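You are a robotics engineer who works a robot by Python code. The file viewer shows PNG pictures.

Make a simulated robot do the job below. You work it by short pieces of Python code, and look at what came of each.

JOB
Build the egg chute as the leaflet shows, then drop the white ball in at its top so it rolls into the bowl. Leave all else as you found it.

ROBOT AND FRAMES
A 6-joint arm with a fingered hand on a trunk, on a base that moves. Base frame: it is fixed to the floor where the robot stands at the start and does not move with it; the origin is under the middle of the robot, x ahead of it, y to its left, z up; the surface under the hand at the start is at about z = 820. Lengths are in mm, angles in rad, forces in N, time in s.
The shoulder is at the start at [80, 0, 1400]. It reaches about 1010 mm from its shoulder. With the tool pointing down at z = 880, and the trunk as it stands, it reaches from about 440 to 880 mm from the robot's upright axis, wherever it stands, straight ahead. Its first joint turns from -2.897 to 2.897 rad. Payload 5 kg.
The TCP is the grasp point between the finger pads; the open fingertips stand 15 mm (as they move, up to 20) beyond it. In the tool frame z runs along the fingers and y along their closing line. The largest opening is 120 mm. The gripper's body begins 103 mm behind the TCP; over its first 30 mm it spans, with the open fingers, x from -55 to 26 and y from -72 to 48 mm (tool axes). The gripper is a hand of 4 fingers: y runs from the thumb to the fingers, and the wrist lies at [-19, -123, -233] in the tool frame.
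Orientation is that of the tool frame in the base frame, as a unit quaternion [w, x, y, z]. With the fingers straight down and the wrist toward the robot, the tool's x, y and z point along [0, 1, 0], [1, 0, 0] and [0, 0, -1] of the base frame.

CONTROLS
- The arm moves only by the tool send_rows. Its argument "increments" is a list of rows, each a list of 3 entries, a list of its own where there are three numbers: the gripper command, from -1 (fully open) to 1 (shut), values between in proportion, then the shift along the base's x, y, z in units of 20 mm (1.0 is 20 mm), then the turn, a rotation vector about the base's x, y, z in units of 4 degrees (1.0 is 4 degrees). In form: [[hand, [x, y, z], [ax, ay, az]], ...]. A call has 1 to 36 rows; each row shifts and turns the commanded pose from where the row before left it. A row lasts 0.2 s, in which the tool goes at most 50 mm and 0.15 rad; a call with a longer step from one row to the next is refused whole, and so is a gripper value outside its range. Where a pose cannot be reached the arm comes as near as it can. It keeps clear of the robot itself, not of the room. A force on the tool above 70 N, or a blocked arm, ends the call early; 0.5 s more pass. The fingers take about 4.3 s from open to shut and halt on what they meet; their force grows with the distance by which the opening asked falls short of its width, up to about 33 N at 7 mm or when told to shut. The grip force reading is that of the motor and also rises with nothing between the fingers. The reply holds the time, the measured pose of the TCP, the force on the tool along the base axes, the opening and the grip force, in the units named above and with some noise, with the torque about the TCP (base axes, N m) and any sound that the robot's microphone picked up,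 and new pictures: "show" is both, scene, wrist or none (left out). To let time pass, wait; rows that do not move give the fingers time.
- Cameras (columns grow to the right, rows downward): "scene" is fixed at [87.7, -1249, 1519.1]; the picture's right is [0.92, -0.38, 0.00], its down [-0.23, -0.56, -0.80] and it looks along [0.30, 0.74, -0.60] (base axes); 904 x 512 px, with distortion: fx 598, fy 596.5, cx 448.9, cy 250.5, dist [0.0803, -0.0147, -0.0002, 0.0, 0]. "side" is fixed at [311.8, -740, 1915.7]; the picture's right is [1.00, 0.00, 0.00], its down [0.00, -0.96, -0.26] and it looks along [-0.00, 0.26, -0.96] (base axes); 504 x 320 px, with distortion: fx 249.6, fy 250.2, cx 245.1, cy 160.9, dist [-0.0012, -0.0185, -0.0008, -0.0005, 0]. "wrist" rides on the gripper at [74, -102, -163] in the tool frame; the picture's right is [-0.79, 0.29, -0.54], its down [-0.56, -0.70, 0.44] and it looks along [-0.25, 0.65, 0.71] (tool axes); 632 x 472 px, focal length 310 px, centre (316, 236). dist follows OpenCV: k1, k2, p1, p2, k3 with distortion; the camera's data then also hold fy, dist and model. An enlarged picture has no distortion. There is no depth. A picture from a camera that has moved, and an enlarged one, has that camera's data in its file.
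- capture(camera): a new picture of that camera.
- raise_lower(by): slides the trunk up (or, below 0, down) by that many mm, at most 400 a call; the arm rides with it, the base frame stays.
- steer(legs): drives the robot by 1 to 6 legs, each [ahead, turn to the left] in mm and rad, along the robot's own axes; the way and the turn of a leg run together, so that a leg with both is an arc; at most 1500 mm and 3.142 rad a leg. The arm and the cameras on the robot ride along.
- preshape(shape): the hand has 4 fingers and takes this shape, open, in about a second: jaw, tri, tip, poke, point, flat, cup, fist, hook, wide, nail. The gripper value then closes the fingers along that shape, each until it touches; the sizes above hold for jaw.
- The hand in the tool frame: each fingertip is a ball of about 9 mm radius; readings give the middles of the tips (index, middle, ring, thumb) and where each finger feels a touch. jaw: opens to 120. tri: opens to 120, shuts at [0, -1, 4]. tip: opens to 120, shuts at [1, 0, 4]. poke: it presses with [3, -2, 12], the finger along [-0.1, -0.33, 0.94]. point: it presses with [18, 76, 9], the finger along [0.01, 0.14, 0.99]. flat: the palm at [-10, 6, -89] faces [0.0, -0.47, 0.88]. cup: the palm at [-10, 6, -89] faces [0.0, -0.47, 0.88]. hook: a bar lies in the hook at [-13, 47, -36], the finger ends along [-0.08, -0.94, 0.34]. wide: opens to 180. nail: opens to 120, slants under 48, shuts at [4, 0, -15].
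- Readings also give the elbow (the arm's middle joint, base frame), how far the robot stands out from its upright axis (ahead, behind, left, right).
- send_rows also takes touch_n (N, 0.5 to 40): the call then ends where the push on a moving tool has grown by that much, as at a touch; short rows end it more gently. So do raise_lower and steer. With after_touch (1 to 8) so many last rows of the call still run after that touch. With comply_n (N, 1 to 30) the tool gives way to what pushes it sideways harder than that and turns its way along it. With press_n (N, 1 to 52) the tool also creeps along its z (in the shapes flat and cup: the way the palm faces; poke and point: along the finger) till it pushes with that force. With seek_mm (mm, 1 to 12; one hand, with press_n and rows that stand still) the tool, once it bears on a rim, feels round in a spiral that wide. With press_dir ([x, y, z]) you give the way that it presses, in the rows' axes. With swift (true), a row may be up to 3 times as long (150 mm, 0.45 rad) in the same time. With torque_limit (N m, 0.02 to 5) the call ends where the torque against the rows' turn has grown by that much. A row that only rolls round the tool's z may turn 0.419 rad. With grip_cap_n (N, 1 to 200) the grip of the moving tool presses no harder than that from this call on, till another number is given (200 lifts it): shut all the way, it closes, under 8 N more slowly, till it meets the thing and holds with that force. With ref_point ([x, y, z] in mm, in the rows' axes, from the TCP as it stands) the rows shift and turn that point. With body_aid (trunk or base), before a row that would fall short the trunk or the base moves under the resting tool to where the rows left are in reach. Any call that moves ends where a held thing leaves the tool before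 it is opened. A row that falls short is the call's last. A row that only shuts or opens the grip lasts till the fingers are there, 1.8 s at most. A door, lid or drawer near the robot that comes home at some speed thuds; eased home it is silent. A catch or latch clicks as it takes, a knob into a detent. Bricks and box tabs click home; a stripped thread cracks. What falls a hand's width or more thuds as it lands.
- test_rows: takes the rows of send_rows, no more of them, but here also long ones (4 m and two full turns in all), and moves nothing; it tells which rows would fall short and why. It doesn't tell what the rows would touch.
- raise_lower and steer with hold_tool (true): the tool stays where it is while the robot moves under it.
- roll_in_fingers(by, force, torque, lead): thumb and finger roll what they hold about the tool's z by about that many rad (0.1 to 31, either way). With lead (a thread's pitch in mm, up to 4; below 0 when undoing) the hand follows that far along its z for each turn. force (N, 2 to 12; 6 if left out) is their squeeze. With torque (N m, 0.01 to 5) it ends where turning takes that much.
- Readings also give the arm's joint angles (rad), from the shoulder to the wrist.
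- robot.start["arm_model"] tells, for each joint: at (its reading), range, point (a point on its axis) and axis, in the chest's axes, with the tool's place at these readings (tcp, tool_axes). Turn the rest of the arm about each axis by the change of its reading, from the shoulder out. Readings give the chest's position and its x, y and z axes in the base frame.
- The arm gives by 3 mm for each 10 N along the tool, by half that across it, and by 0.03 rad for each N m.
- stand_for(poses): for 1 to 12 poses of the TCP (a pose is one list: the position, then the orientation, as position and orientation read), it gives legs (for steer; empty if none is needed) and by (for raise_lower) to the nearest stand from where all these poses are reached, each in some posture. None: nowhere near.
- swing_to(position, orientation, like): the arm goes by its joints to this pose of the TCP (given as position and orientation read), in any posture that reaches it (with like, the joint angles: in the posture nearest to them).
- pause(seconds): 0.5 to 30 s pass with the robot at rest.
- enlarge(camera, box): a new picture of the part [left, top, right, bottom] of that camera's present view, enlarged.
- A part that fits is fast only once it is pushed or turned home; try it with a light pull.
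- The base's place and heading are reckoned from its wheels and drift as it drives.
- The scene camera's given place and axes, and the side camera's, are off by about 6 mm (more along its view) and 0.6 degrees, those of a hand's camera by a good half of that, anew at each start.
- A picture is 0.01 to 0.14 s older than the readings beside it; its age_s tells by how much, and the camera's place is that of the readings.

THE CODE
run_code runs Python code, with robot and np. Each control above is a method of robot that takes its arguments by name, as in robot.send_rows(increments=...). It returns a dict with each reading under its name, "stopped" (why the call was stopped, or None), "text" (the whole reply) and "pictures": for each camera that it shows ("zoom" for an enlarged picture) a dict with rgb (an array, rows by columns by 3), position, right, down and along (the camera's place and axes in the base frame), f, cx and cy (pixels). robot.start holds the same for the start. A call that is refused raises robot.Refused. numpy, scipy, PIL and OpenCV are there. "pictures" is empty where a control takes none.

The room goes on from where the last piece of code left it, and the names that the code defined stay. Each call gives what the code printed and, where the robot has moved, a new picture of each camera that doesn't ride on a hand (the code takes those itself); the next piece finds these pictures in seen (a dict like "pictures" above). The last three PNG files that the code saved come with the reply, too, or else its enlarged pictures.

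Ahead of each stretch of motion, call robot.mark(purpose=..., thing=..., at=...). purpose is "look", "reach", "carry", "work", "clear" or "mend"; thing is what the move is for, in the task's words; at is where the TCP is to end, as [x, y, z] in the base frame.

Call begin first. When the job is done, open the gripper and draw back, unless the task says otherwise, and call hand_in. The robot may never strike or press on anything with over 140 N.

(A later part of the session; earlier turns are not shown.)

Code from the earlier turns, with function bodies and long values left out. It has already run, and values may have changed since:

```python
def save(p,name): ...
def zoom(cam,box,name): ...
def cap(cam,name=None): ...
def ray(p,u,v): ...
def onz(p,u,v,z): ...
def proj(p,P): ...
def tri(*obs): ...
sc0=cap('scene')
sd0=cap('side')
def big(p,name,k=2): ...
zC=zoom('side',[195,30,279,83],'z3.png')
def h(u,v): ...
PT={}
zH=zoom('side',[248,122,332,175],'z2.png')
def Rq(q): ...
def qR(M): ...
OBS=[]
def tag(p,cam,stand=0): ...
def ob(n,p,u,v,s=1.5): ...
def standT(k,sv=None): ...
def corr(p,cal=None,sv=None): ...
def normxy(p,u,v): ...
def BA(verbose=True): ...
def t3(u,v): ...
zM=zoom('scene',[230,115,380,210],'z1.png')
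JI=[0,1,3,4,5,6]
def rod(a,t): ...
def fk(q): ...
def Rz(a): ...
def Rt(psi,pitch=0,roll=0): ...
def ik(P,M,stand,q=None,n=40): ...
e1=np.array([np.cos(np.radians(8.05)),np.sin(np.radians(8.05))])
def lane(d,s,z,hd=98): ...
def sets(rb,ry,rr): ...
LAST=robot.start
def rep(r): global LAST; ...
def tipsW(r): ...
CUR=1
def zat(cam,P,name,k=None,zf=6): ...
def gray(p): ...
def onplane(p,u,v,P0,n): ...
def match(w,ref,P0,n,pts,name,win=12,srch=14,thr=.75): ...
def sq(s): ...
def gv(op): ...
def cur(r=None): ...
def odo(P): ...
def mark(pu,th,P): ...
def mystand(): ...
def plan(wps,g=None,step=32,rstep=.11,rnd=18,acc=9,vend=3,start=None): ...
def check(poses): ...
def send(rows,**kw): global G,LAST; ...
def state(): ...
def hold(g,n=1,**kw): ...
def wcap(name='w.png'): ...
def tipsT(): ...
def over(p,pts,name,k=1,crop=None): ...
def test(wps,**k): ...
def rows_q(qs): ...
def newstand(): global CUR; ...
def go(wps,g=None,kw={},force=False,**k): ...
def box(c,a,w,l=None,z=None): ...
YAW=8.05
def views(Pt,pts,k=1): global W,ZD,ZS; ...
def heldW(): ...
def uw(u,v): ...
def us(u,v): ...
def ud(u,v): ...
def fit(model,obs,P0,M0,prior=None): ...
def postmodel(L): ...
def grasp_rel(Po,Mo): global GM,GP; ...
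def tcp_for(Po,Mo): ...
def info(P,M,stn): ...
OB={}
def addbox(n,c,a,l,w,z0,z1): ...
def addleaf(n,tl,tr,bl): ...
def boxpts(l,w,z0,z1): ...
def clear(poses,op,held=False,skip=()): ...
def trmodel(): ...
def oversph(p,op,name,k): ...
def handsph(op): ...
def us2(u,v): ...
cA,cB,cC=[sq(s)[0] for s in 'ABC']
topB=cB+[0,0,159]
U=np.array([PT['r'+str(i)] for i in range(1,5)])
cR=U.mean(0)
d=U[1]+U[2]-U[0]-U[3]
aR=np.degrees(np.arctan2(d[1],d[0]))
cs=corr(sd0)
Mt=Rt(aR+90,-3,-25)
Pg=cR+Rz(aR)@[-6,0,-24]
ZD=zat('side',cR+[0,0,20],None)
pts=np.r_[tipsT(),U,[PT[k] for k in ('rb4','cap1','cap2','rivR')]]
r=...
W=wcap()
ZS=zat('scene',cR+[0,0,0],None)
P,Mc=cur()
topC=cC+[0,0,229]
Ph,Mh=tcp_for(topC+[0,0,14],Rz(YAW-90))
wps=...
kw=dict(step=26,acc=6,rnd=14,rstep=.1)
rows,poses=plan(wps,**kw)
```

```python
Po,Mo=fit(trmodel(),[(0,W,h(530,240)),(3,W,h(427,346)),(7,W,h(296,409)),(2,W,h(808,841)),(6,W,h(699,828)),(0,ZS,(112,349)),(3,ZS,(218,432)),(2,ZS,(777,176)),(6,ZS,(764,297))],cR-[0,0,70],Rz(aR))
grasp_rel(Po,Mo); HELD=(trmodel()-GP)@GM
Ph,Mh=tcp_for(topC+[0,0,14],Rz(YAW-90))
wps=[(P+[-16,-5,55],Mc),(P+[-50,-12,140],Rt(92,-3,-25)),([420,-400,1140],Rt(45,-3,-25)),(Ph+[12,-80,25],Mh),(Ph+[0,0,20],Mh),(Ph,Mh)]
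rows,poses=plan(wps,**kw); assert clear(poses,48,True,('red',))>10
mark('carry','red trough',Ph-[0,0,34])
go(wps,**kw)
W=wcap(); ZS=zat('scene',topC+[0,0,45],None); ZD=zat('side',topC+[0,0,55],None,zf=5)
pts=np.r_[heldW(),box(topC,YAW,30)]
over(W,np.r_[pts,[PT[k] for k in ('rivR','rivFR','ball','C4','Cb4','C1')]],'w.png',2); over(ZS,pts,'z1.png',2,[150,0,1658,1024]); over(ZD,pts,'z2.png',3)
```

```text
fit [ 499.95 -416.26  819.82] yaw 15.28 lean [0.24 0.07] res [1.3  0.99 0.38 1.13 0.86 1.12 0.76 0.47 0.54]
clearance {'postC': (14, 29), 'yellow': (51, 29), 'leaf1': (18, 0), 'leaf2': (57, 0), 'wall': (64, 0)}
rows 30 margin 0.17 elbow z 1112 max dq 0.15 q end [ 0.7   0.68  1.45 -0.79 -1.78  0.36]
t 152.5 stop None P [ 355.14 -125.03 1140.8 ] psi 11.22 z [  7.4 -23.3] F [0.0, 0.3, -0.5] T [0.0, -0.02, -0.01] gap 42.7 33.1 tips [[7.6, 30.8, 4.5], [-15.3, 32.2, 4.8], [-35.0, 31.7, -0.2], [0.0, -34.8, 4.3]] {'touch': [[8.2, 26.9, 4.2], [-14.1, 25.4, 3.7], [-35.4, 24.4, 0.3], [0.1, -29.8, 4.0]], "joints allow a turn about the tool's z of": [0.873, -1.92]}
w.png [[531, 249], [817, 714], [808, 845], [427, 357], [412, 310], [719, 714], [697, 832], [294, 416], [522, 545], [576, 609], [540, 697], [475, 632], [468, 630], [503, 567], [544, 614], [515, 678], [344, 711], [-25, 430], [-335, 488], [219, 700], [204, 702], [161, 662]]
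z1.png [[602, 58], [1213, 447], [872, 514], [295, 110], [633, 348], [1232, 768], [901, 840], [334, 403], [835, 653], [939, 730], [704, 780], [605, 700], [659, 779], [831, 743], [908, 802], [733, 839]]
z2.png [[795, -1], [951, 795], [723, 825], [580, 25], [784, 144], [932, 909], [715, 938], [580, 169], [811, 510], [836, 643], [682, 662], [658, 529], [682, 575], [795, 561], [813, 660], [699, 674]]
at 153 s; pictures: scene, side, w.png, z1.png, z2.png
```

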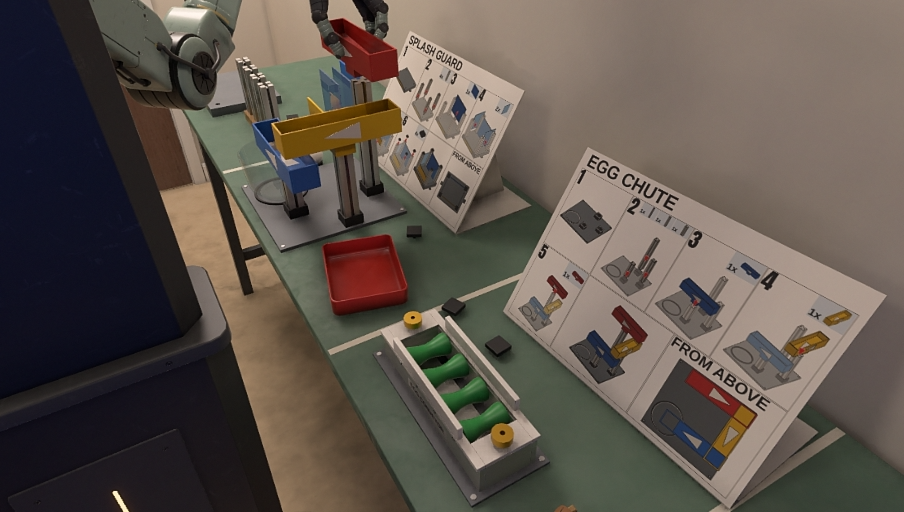

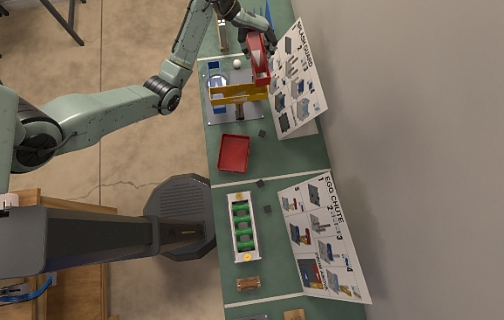

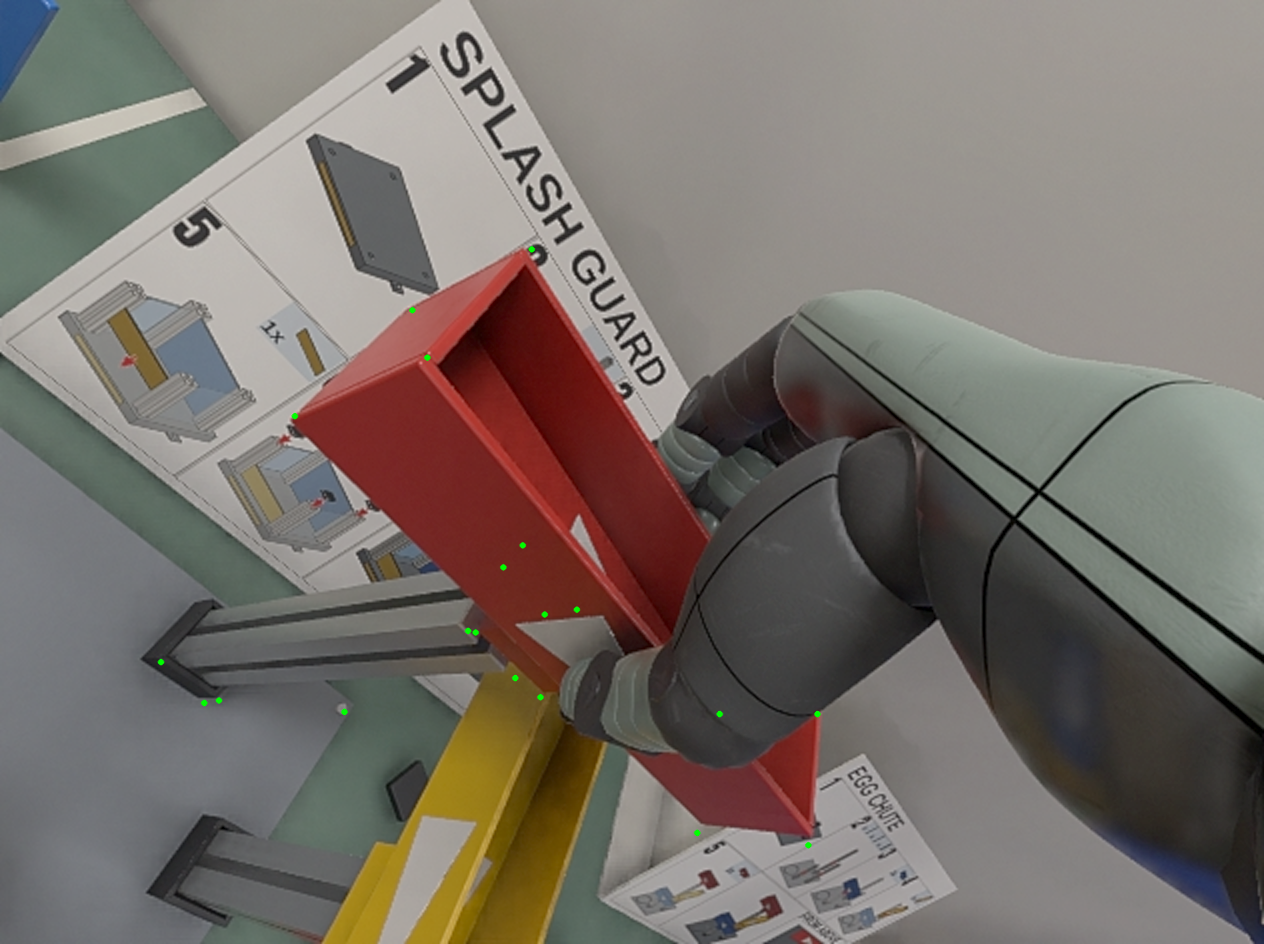

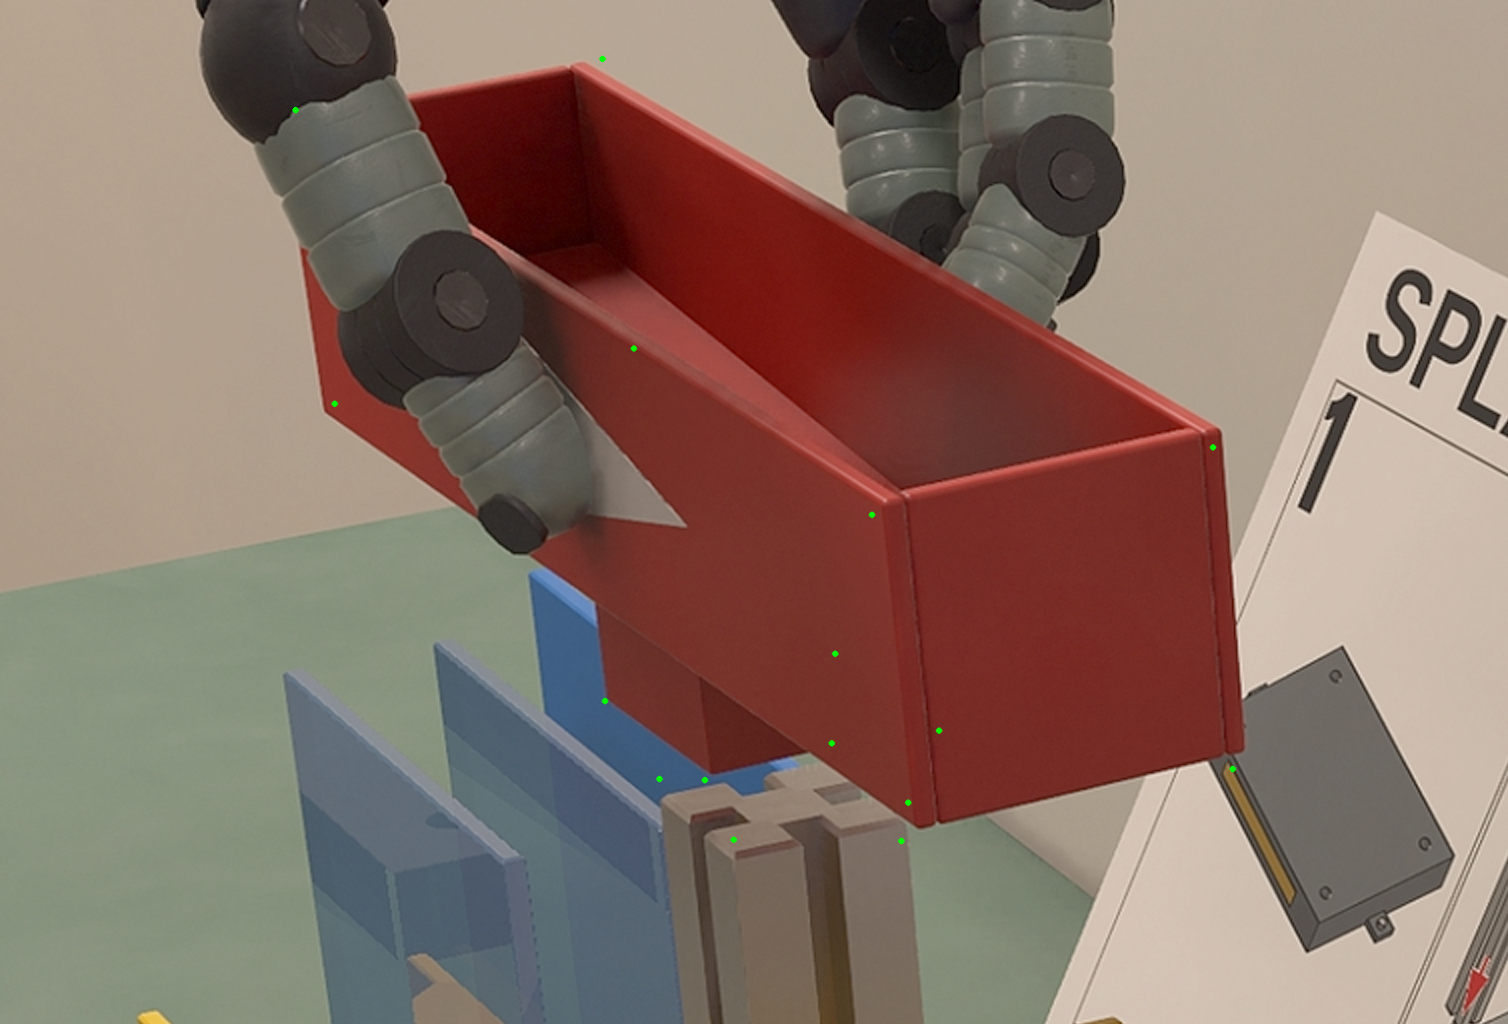

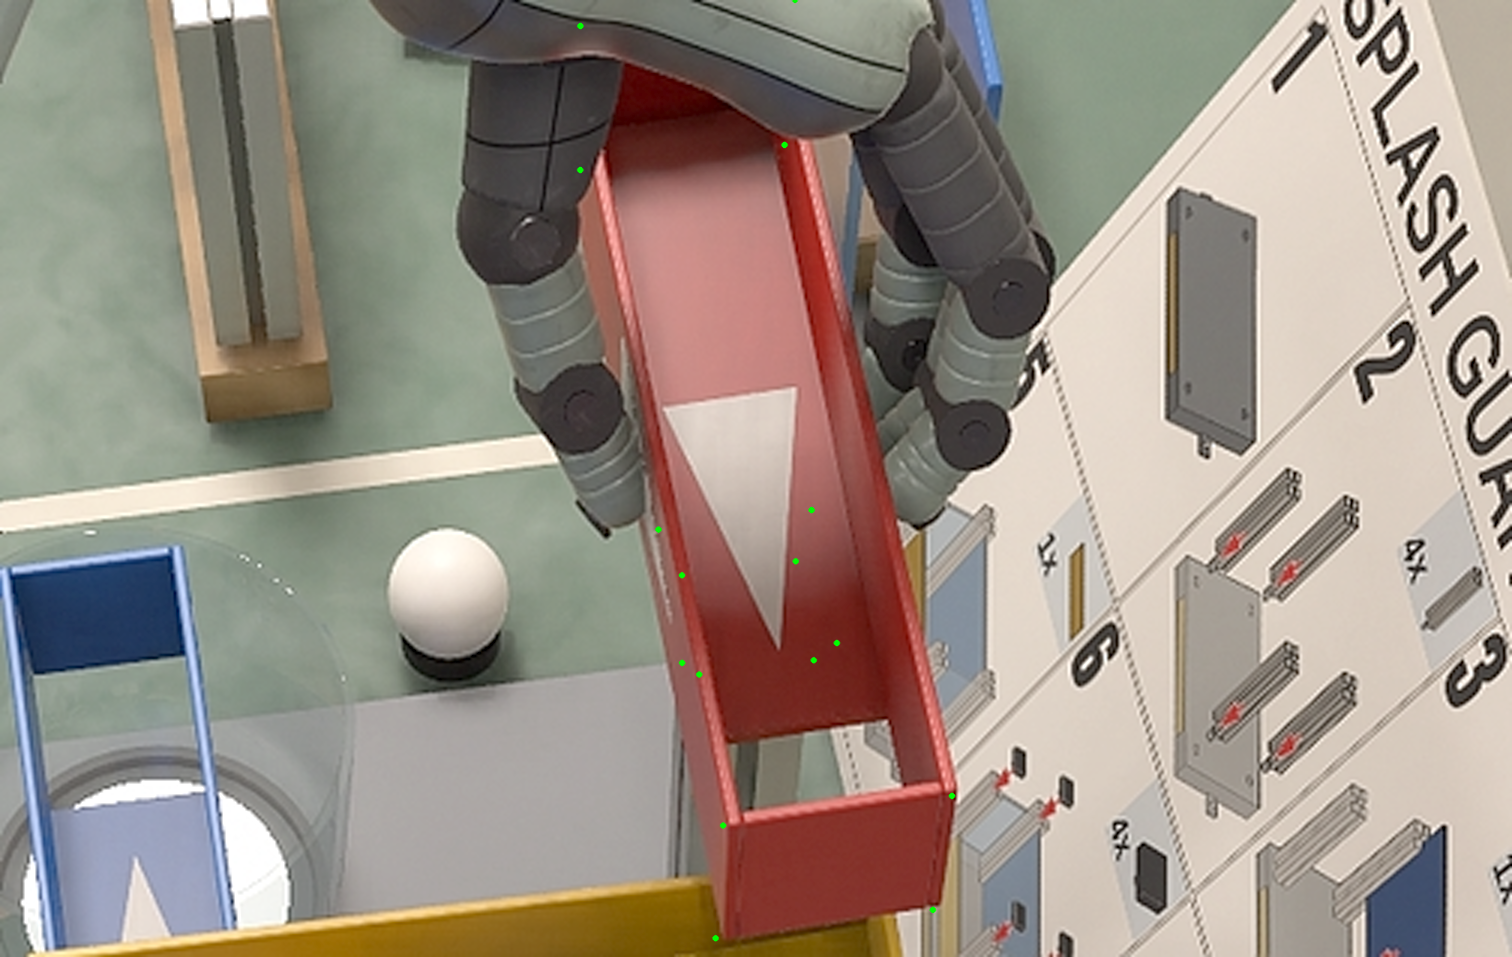

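```python
newstand(); w14=W; w14['stand']=CUR
zw=tag(robot.enlarge(camera='wrist',box=[195,275,315,365])['pictures']['zoom'],'wrist',CUR); over(zw,np.r_[heldW()[8:],box(topC,YAW,30)],'z2.png',2)
```

```text
z2.png [[694, -29], [978, 308], [787, 768], [447, 428], [407, 419], [592, 87], [809, 334], [655, 667]]
at 153 s; pictures: z2.png
```

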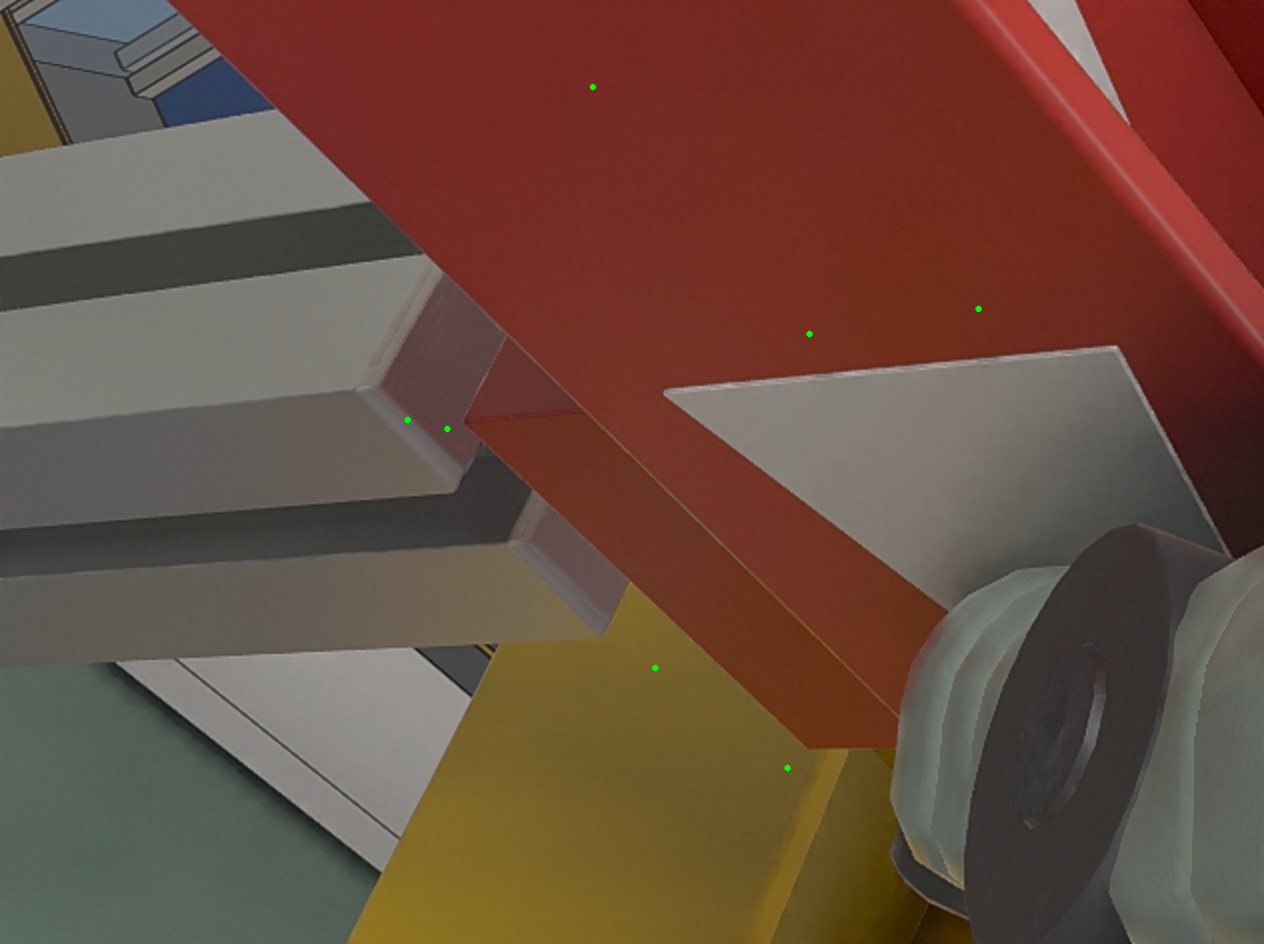

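```python
for k,uv in {'rivR':(341,708),'Cb4':(201,698),'C4':(216,696),'Bb4':(216,925),'B2':(215,816),'cap1':(395,786)}.items(): 
    if k!='cap1': ob(k,w14,*h(*uv),.8)
O=[(0,ZS,us2(584,61)),(1,ZS,us2(1222,431)),(2,ZS,us2(884,506)),(5,ZS,us2(1245,750)),(6,ZS,us2(917,830)),(7,ZS,us2(324,411)),(10,ZS,us2(709,773)),(11,ZS,us2(606,698)),(1,ZD,t3(955,790)),(2,ZD,t3(727,825)),(5,ZD,t3(940,904)),(6,ZD,t3(721,939)),
(0,w14,h(526,248)),(3,w14,h(421,361)),(7,w14,h(293,419)),(2,w14,h(812,836)),(6,w14,h(701,825)),(11,zw,h(463,422)),(10,zw,h(808,748))]
for i,p,uv in O: ob('h14_%d'%i,p,*uv,3 if p is zw else 1)
ob('pC1',zw,*h(356,389),3); ob('pC4',zw,*h(596,639),3); ob('pC1',ZS,*us2(660,801),1); ob('pC4',ZS,*us2(735,861),1)
BA(); cA,cB,cC=[sq(s)[0] for s in 'ABC']
Po,Mo=fit(trmodel(),O,topC+[0,0,12],Rz(-82)); print(Po-cC)
pC=(PT['pC1']+PT['pC4'])/2+np.r_[e1*15,1]; d=PT['pC1']-PT['pC4']; print('post',pC-cC,d,np.degrees(np.arctan2(d[1],d[0])))
col=(PT['h14_10']+PT['h14_11'])/2+np.r_[e1*19.9,0]; print('collar',col-cC,PT['h14_11']-PT['h14_10'])
cz=corr(ZS); a=onz(cz,*us2(735,861),pC[2]-1); b=onz(cz,*us2(897,821),pC[2]-1); print(np.degrees(np.arctan2(*(b-a)[[1,0]])))
```

```text
scene [-0.05 -0.01  9.29] [ 0.06 -0.47  0.16]
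side [-0.93 -1.64 -2.42] [-0.36 -0.06  0.08]
wrist [-1.3   1.2  -5.58] [-0.32 -0.27 -0.02]
stand 1 [-9.49 -4.9 ] -0.38846398027875834
stand 2 [-10.11  -2.7 ] -0.5849091378138451
stand 3 [-11.67  -4.89] -0.5642304069445158
stand 4 [-5.66 -4.72] -0.20746544074035428
stand 5 [-5.2  -6.55] 0.05645740561438457
stand 6 [-4.62 -6.39] 0.027248382605375883
stand 7 [-7.55 -3.11] -0.19245243371444418
stand 8 [-6.42 -2.07] -0.05469261567961397
stand 9 [-5.87 -0.04] -0.4438669224264332
stand 10 [-5.76 -5.16] 0.10630436855533207
stand 11 [-7.61 -2.3 ] 0.08593673323299311
stand 12 [-7.09 -6.17] 0.20810829628462324
rms 0.6289492048488405 [('Bb4', 'wrist', np.float64(4.0)), ('B2', 'wrist', np.float64(3.3))]
fit [ 355.3  -132.06 1092.71] yaw -80.56 lean [-0.76  0.5 ] res [1.02 0.67 1.15 0.71 0.14 0.62 1.46 0.93 0.87 0.67 0.95 1.04 1.32 0.73
 1.49 1.63 0.75 0.67 0.4 ]
[ -0.69  -1.48 242.64]
post [ -0.21  -0.05 226.43] [-4.2  29.33  0.16] 98.15839059987682
collar [ -0.73  -2.05 242.82] [-6.5  38.96 -0.5 ]
12.123586533188861
at 153 s; pictures: none, as the robot has not moved
```

```python
grasp_rel(Po+[0,-.3,0],Mo); topC=pC
mark('carry','red trough',tcp_for(topC-[0,0,20],Rz(YAW-89.6))[0])
go([tcp_for(topC+[0,0,7],Rz(YAW-89.6)),tcp_for(topC-[0,0,28],Rz(YAW-89.6))],step=4.5,rstep=.035,rnd=2,acc=3,kw=dict(touch_n=5))
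HELD=(trmodel()-GP)@GM; print('collar',heldW()[8:].mean(0)-topC)
ZS=zat('scene',topC+[0,0,10],None); over(ZS,heldW(),'z1.png'); W=wcap()
zb=zat('side',PT['ball'],'z2.png')
print(PT['ball'], 'dia',96/2*np.linalg.norm(PT['ball']-corr(zC)['position'])/zC['f'], 91/zM['f']*((PT['ball']-corr(zM)['position'])@corr(zM)['along']),120/3/ZD['f']*((PT['ball']-corr(ZD)['position'])@corr(ZD)['along']))
```

```text
rows 11 margin 0.23 elbow z 1198 max dq 0.01 q end [ 0.7   0.64  1.38 -0.77 -1.71  0.45]
t 155.4 stop stopped in row 11: the force on the tool changed by as much as was asked; the commanded pose now lies on the row's line, as far along as the tool got P [ 356.18 -126.53 1102.  ] psi 10.43 z [  6.41 -23.03] F [-0.9, -0.3, 0.2] T [0.04, 0.01, 0.01] gap 42.7 33.3 tips [[8.7, 31.8, 5.3], [-14.4, 32.1, 4.7], [-35.7, 31.6, 0.5], [0.0, -34.8, 4.3]] {'touch': [[8.8, 26.3, 3.3], [-13.2, 25.3, 4.1], [-35.7, 25.8, -1.5], [-0.3, -28.4, 3.6]], "joints allow a turn about the tool's z of": [1.047, -2.269], 'stopped in row 11': "the force on the tool changed by as much as was asked; the commanded pose now lies on the row's line, as far along as the tool got"}
collar [  0.41  -0.19 -22.62]
z1.png [[378, 26], [682, 232], [516, 268], [228, 53], [393, 165], [691, 386], [530, 424], [247, 194], [494, 319], [546, 360], [431, 386], [381, 344]]
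[269.37  48.53 844.97] dia 42.76608659877486 39.8109522174679 39.977018600520196
at 155 s; pictures: scene, side, z1.png, w.png, z2.png
```

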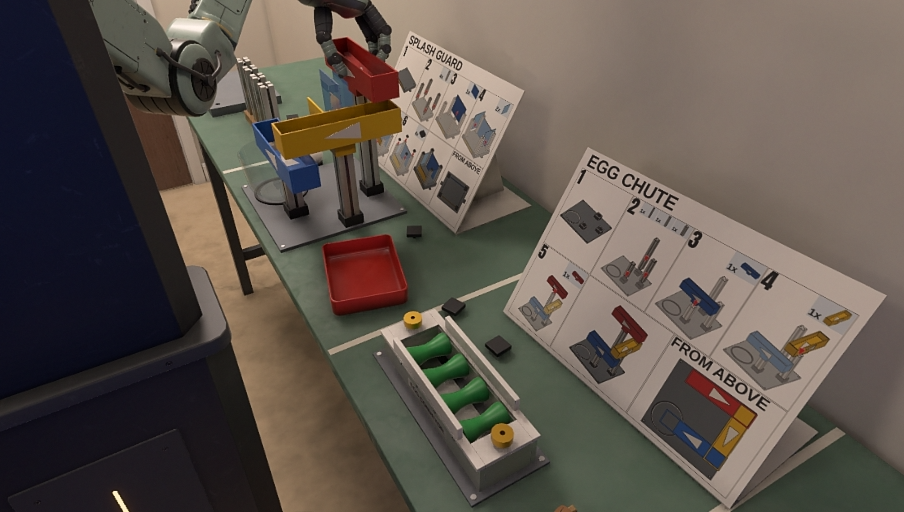

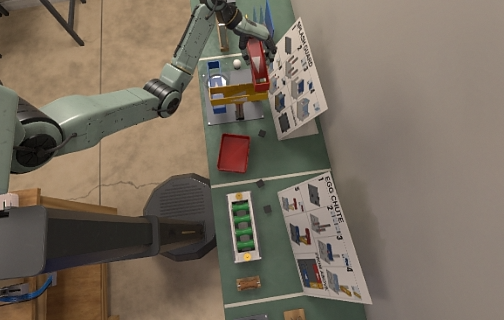

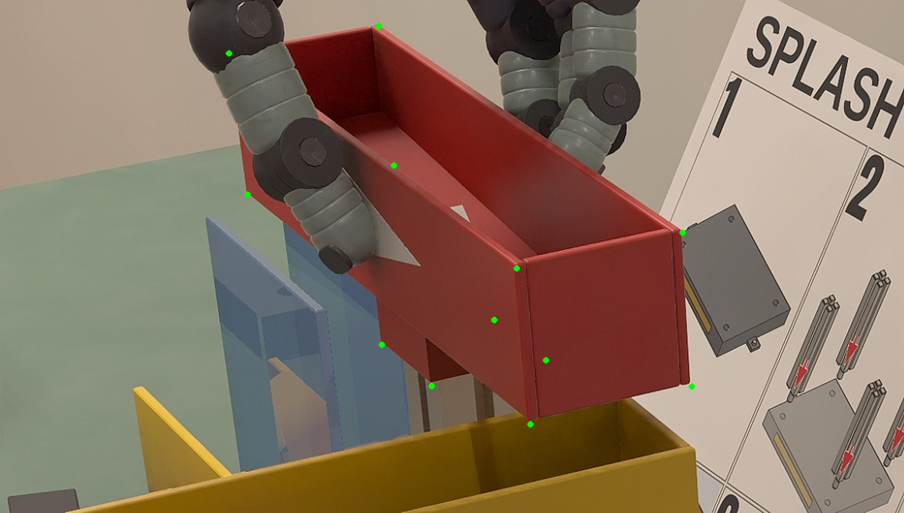

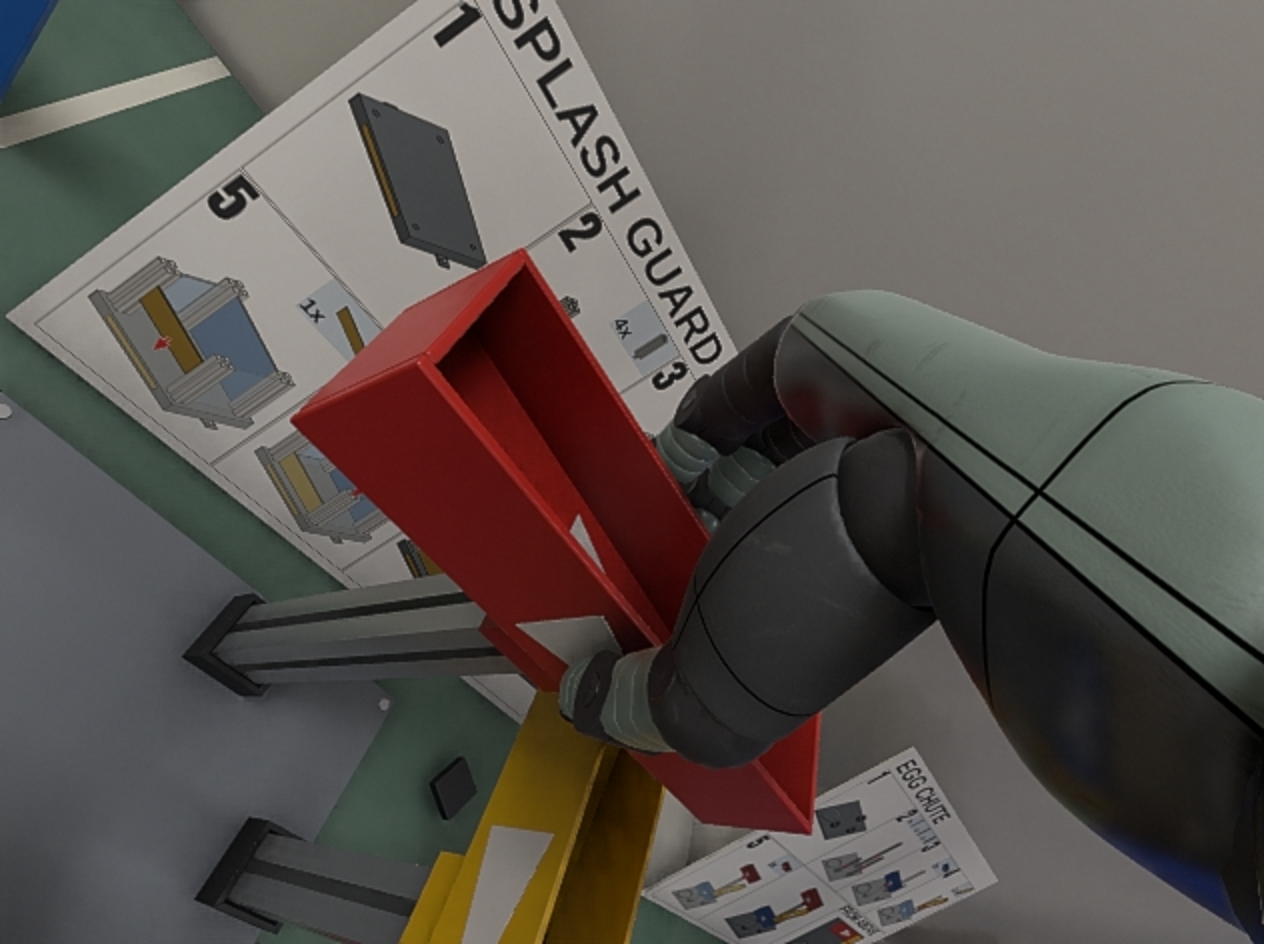

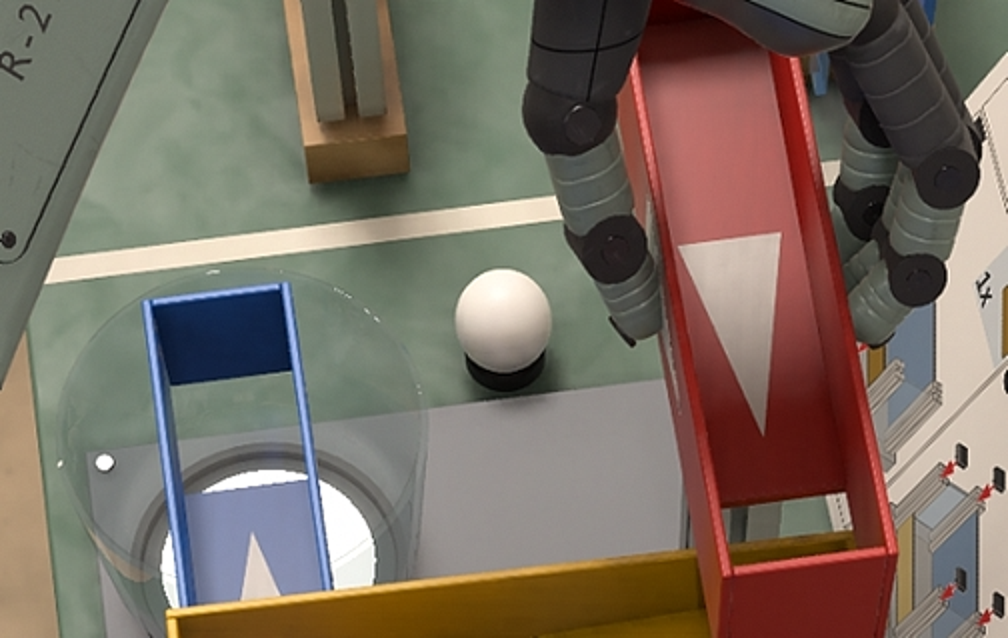

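```python
OBS[:]=[o for o in OBS if not(o[1] is w14 and o[0] in('Bb4','B2'))]
mark('work','red trough',cur()[0]-[0,0,1])
hold(1.0,4,press_n=6,press_dir=[0,0,-1]); print('collar',heldW()[8:].mean(0)-topC)
P,Mc=cur(); addbox('red',cC,98,226,54,1077,1126)
mark('clear','red trough',P+[0,0,62])
hold(gv(72),1)
P,Mc=cur()
wps=[(P+[-1,7,62],Rt(9,0,-18),gv(74))]
rows,poses=plan(wps,step=20,acc=6); assert clear(poses,72)>3
go(wps,step=20,acc=6)
z1=tag(zoom('scene',[200,20,500,255],'z1.png'),'scene'); z2=tag(zoom('side',[170,25,310,125],'z2.png'),'side')
pts=np.r_[box(cA+[0,0,139],98.05,53,226),box(cB+[0,0,208],8.05,53,226),box(cC+[0,0,276],98.05,53,226)]
over(z1,pts,'z1.png',2,[250,0,1500,1024]); over(z2,pts,'z2.png',3)
```

```text
t 156.5 stop None P [ 355.98 -126.83 1101.8 ] psi 10.31 z [  6.54 -23.02] F [0.0, 0.2, 5.3] T [-0.02, -0.02, 0.01] gap 42.7 32.7 tips [[8.7, 31.8, 5.3], [-14.8, 31.4, 5.6], [-35.7, 31.6, 0.5], [0.0, -34.8, 4.3]] {'mean force': [-0.26, -0.31, 3.77], 'touch': [[8.6, 25.8, 4.4], [-13.4, 25.1, 4.0], [-36.0, 26.6, -1.2], [-0.7, -28.1, 4.8]], "joints allow a turn about the tool's z of": [1.047, -2.269]}
collar [  0.36  -0.47 -22.82]
t 158.8 stop None P [ 356.27 -124.23 1102.  ] psi 10.4 z [  6.25 -23.04] F [0.4, -0.4, 0.7] T [0.0, 0.01, 0.03] gap 72.3 0.1 tips [[7.6, 44.4, 4.7], [-15.2, 45.7, 4.9], [-35.5, 46.0, 0.3], [-0.4, -46.4, 2.2]] {'mean force': [-0.07, -0.2, -0.15], "joints allow a turn about the tool's z of": [1.047, -2.269]}
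clearance {'postC': (26, 0), 'yellow': (64, 0), 'red': (7, 0)}
rows 7 margin 0.17 elbow z 1202 max dq 0.03 q end [ 0.73  0.73  1.48 -0.68 -1.84  0.4 ]
t 160.7 stop None P [ 355.25 -119.03 1161.5 ] psi 8.37 z [  2.74 -17.3 ] F [-0.5, 0.7, -0.5] T [0.01, 0.05, -0.01] gap 73.7 0.1 tips [[8.4, 45.6, 4.9], [-15.2, 45.9, 5.3], [-35.2, 47.2, 0.1], [-0.4, -46.4, 2.2]] {"joints allow a turn about the tool's z of": [0.698, -1.92]}
z1.png [[382, 657], [226, 449], [338, 424], [507, 624], [306, 448], [815, 333], [869, 375], [347, 499], [739, 244], [534, 88], [642, 68], [858, 219]]
z2.png [[495, 804], [441, 351], [558, 337], [618, 788], [455, 603], [1006, 533], [1027, 648], [469, 720], [900, 575], [814, 77], [946, 61], [1040, 558]]
at 161 s; pictures: scene, side, z1.png, z2.png
```

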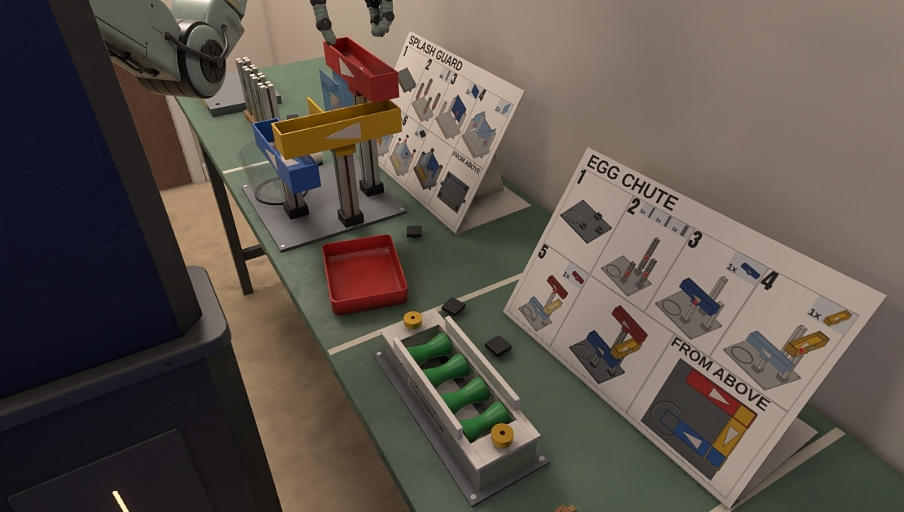

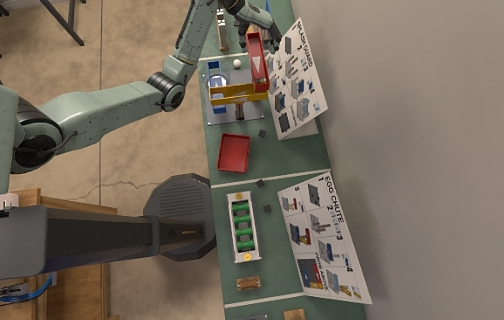

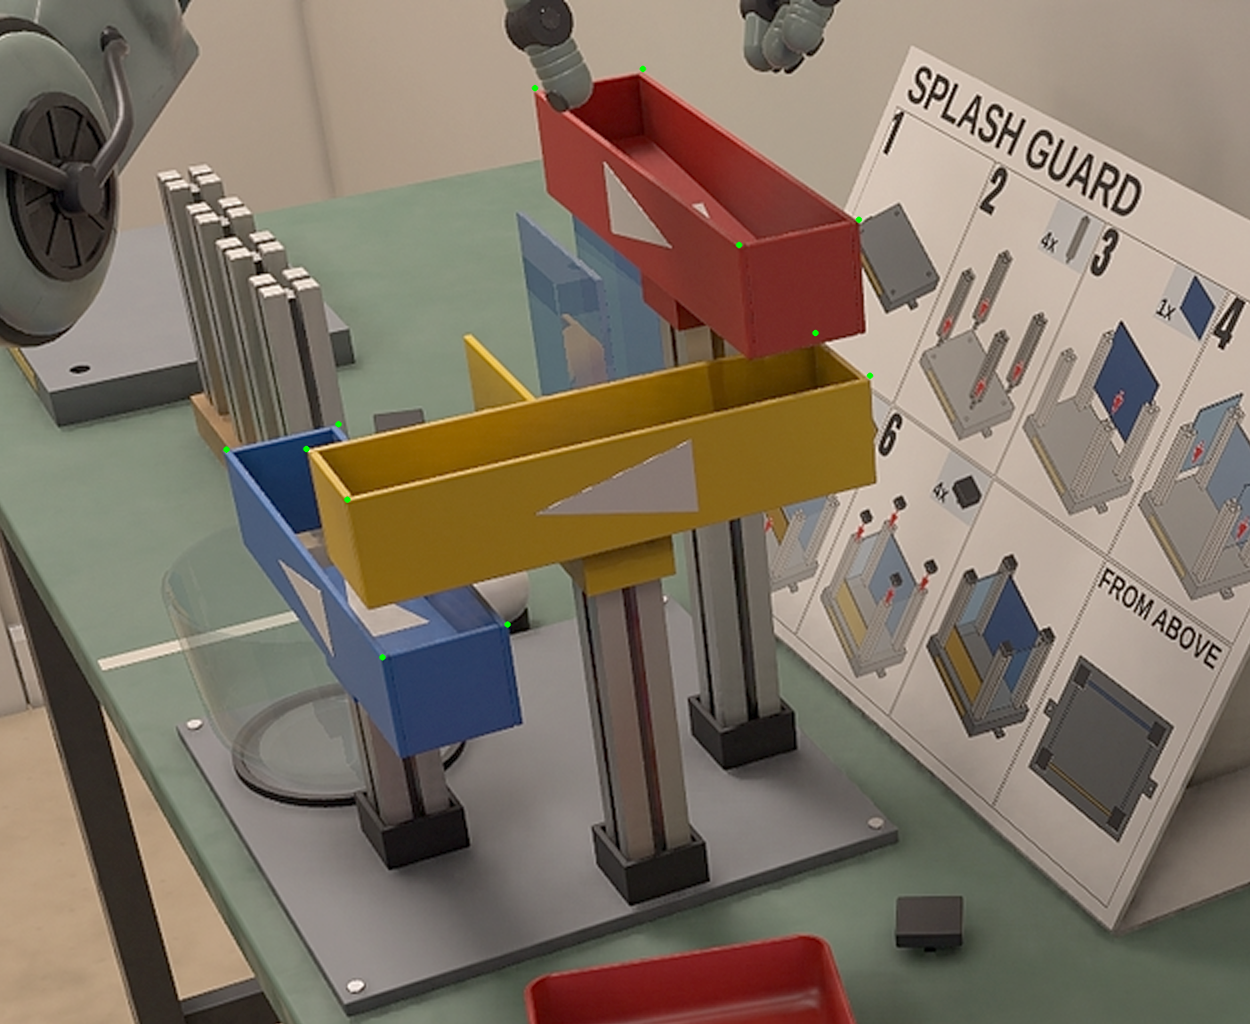

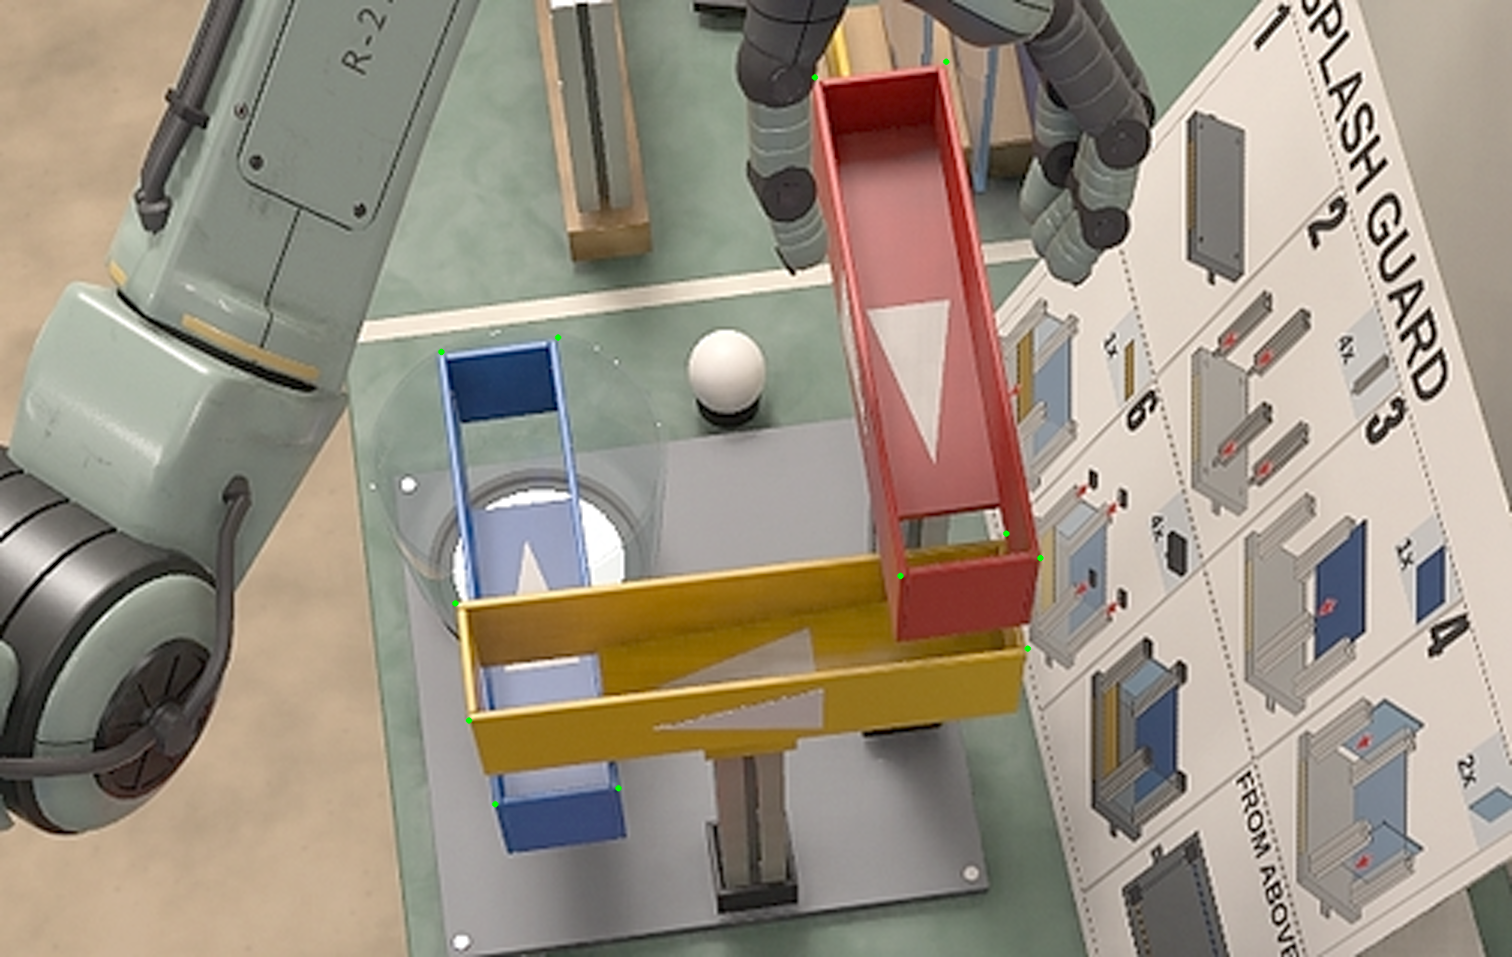

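```python
addbox('bowl',[176,-58],0,148,148,829,920)
def armclear(poses):
    q=np.array(LAST['joint angles'])[JI]; out={}
    for P,M in poses:
        q,m,ps=ik(P,M,mystand(),q); X=np.array([ps[2]*(1-t)+ps[4]*t for t in np.linspace(0,1,10)]); rr=np.linspace(75,55,10)
        for n,(c,Mb,hf) in OB.items():
            d=np.abs((X-c)@Mb)-hf; out[n]=min(out.get(n,999),round((np.linalg.norm(np.maximum(d,0),axis=1)-rr).min()))
    print('arm',{k:v for k,v in out.items() if v<120}); return min(out.values())
cb=PT['ball'].copy(); Mt=Rt(12); Pg=cb+Mt@[2,0,-3.5]
mark('reach','white ball',Pg)
rep(robot.steer(legs=[[170,0]])); newstand(); print(cur()[0])
wps=[(Pg+[8,28,280],Mt,gv(70)),(Pg+[2,14,150],Mt),(Pg+[0,0,50],Mt)]
kw=dict(step=28,acc=7,rnd=14)
rows,poses=plan(wps,**kw); check(poses+[(Pg,Mt)]); assert clear(poses+[(Pg,Mt)],72)>12; assert armclear(poses+[(Pg,Mt)])>15
go(wps,**kw)
W=wcap(); ZS=zat('scene',cb+[0,0,20],None); ZD=zat('side',cb+[0,0,20],None)
pts=np.r_[tipsT(),[PT[k] for k in ('ball','rivFR','yp1','cp1','cp2')]]
over(W,pts,'w.png',2); over(ZS,pts,'z1.png'); over(ZD,pts,'z2.png',2)
```

```text
{'stopped': None, 'clock': 162.6, 'position': [340.6, 56.3, 1161.0], 'orientation': [0.12, 0.646, 0.747, -0.101], 'force': [0.1, -0.9, 0.1], 'wrist_torque': [-0.04, -0.02, 0.02], 'finger_gap': 73.7, 'gripper_force': 0.0, 'joint angles': [0.728, 0.723, 0.0, 1.48, -0.686, -1.838, 0.412], 'robot x, y, heading': [-113.5, -482.2, 1.704], 'chest position': [-113.8, -480.8, 1499.6]}
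[ 330.93   51.68 1161.  ]
rows 17 margin 0.17 elbow z 1123 max dq 0.16 q end [ 0.74  0.31  1.24 -0.48 -1.11  0.88]
clearance {'rack': (40, 16), 'bowl': (12, 16), 'red': (38, 10), 'leaf1': (60, 16), 'blue': (22, 16)}
Traceback (most recent call last):
  File "code62", line 14, in <module>
    rows,poses=plan(wps,**kw); check(poses+[(Pg,Mt)]); assert clear(poses+[(Pg,Mt)],72)>12; assert armclear(poses+[(Pg,Mt)])>15
                                                              ^^^^^^^^^^^^^^^^^^^^^^^^^^^^
AssertionError
at 163 s; pictures: scene, side
```

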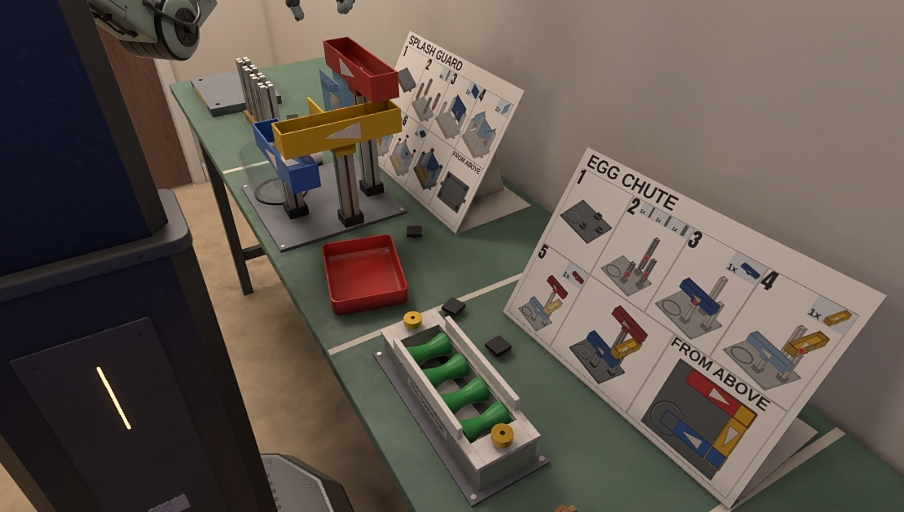

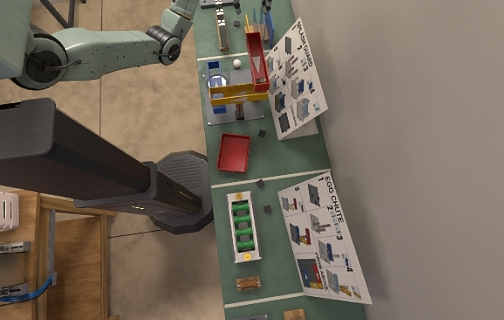

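```python
Mt=Rt(6); Pg=cb+Mt@[2,0,-3.5]
wps=[(Pg+[8,24,280],Mt,gv(70)),(Pg+[2,10,150],Mt),(Pg+[0,0,50],Mt)]
rows,poses=plan(wps,**kw); check(poses+[(Pg,Mt)]); assert clear(poses+[(Pg,Mt)],70)>12; assert armclear(poses+[(Pg,Mt)])>15
mark('reach','white ball',Pg)
go(wps,**kw)
W=wcap(); ZS=zat('scene',cb+[0,0,20],None); ZD=zat('side',cb+[0,0,20],None)
pts=np.r_[tipsT(),[PT[k] for k in ('ball','rivFR','yp1','cp1','cp2')]]
over(W,pts,'w.png',2); over(ZS,pts,'z1.png'); over(ZD,pts,'z2.png',2)
```

```text
rows 17 margin 0.17 elbow z 1127 max dq 0.16 q end [ 0.72  0.34  1.21 -0.53 -1.16  1.  ]
clearance {'rack': (29, 16), 'bowl': (17, 16), 'red': (32, 9), 'leaf1': (62, 16), 'blue': (28, 16)}
arm {'rack': 107, 'bowl': 107, 'yellow': 87, 'red': 115, 'blue': 47}
rows 16 margin 0.17 elbow z 1127 max dq 0.07 q end [ 0.72  0.33  1.37 -0.51 -1.29  0.92]
t 166.3 stop None P [270.74  48.86 899.8 ] psi 5.64 z [-0.24 -0.09] F [0.3, 0.6, -0.2] T [-0.03, 0.0, 0.01] gap 69.6 0.1 tips [[7.9, 43.4, 4.4], [-15.6, 43.9, 4.7], [-35.8, 45.1, 0.0], [-0.1, -45.6, 3.3]] {"joints allow a turn about the tool's z of": [1.222, -2.443]}
w.png [[648, 492], [695, 525], [742, 545], [587, 728], [562, 638], [656, 531], [514, 356], [446, 334], [475, 297]]
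z1.png [[545, 152], [566, 176], [585, 185], [326, 206], [458, 302], [690, 319], [579, 110], [640, 172], [713, 154]]
z2.png [[607, 244], [614, 294], [623, 329], [390, 277], [503, 349], [707, 414], [675, 125], [738, 136], [815, 127]]
at 166 s; pictures: scene, side, w.png, z1.png, z2.png
```

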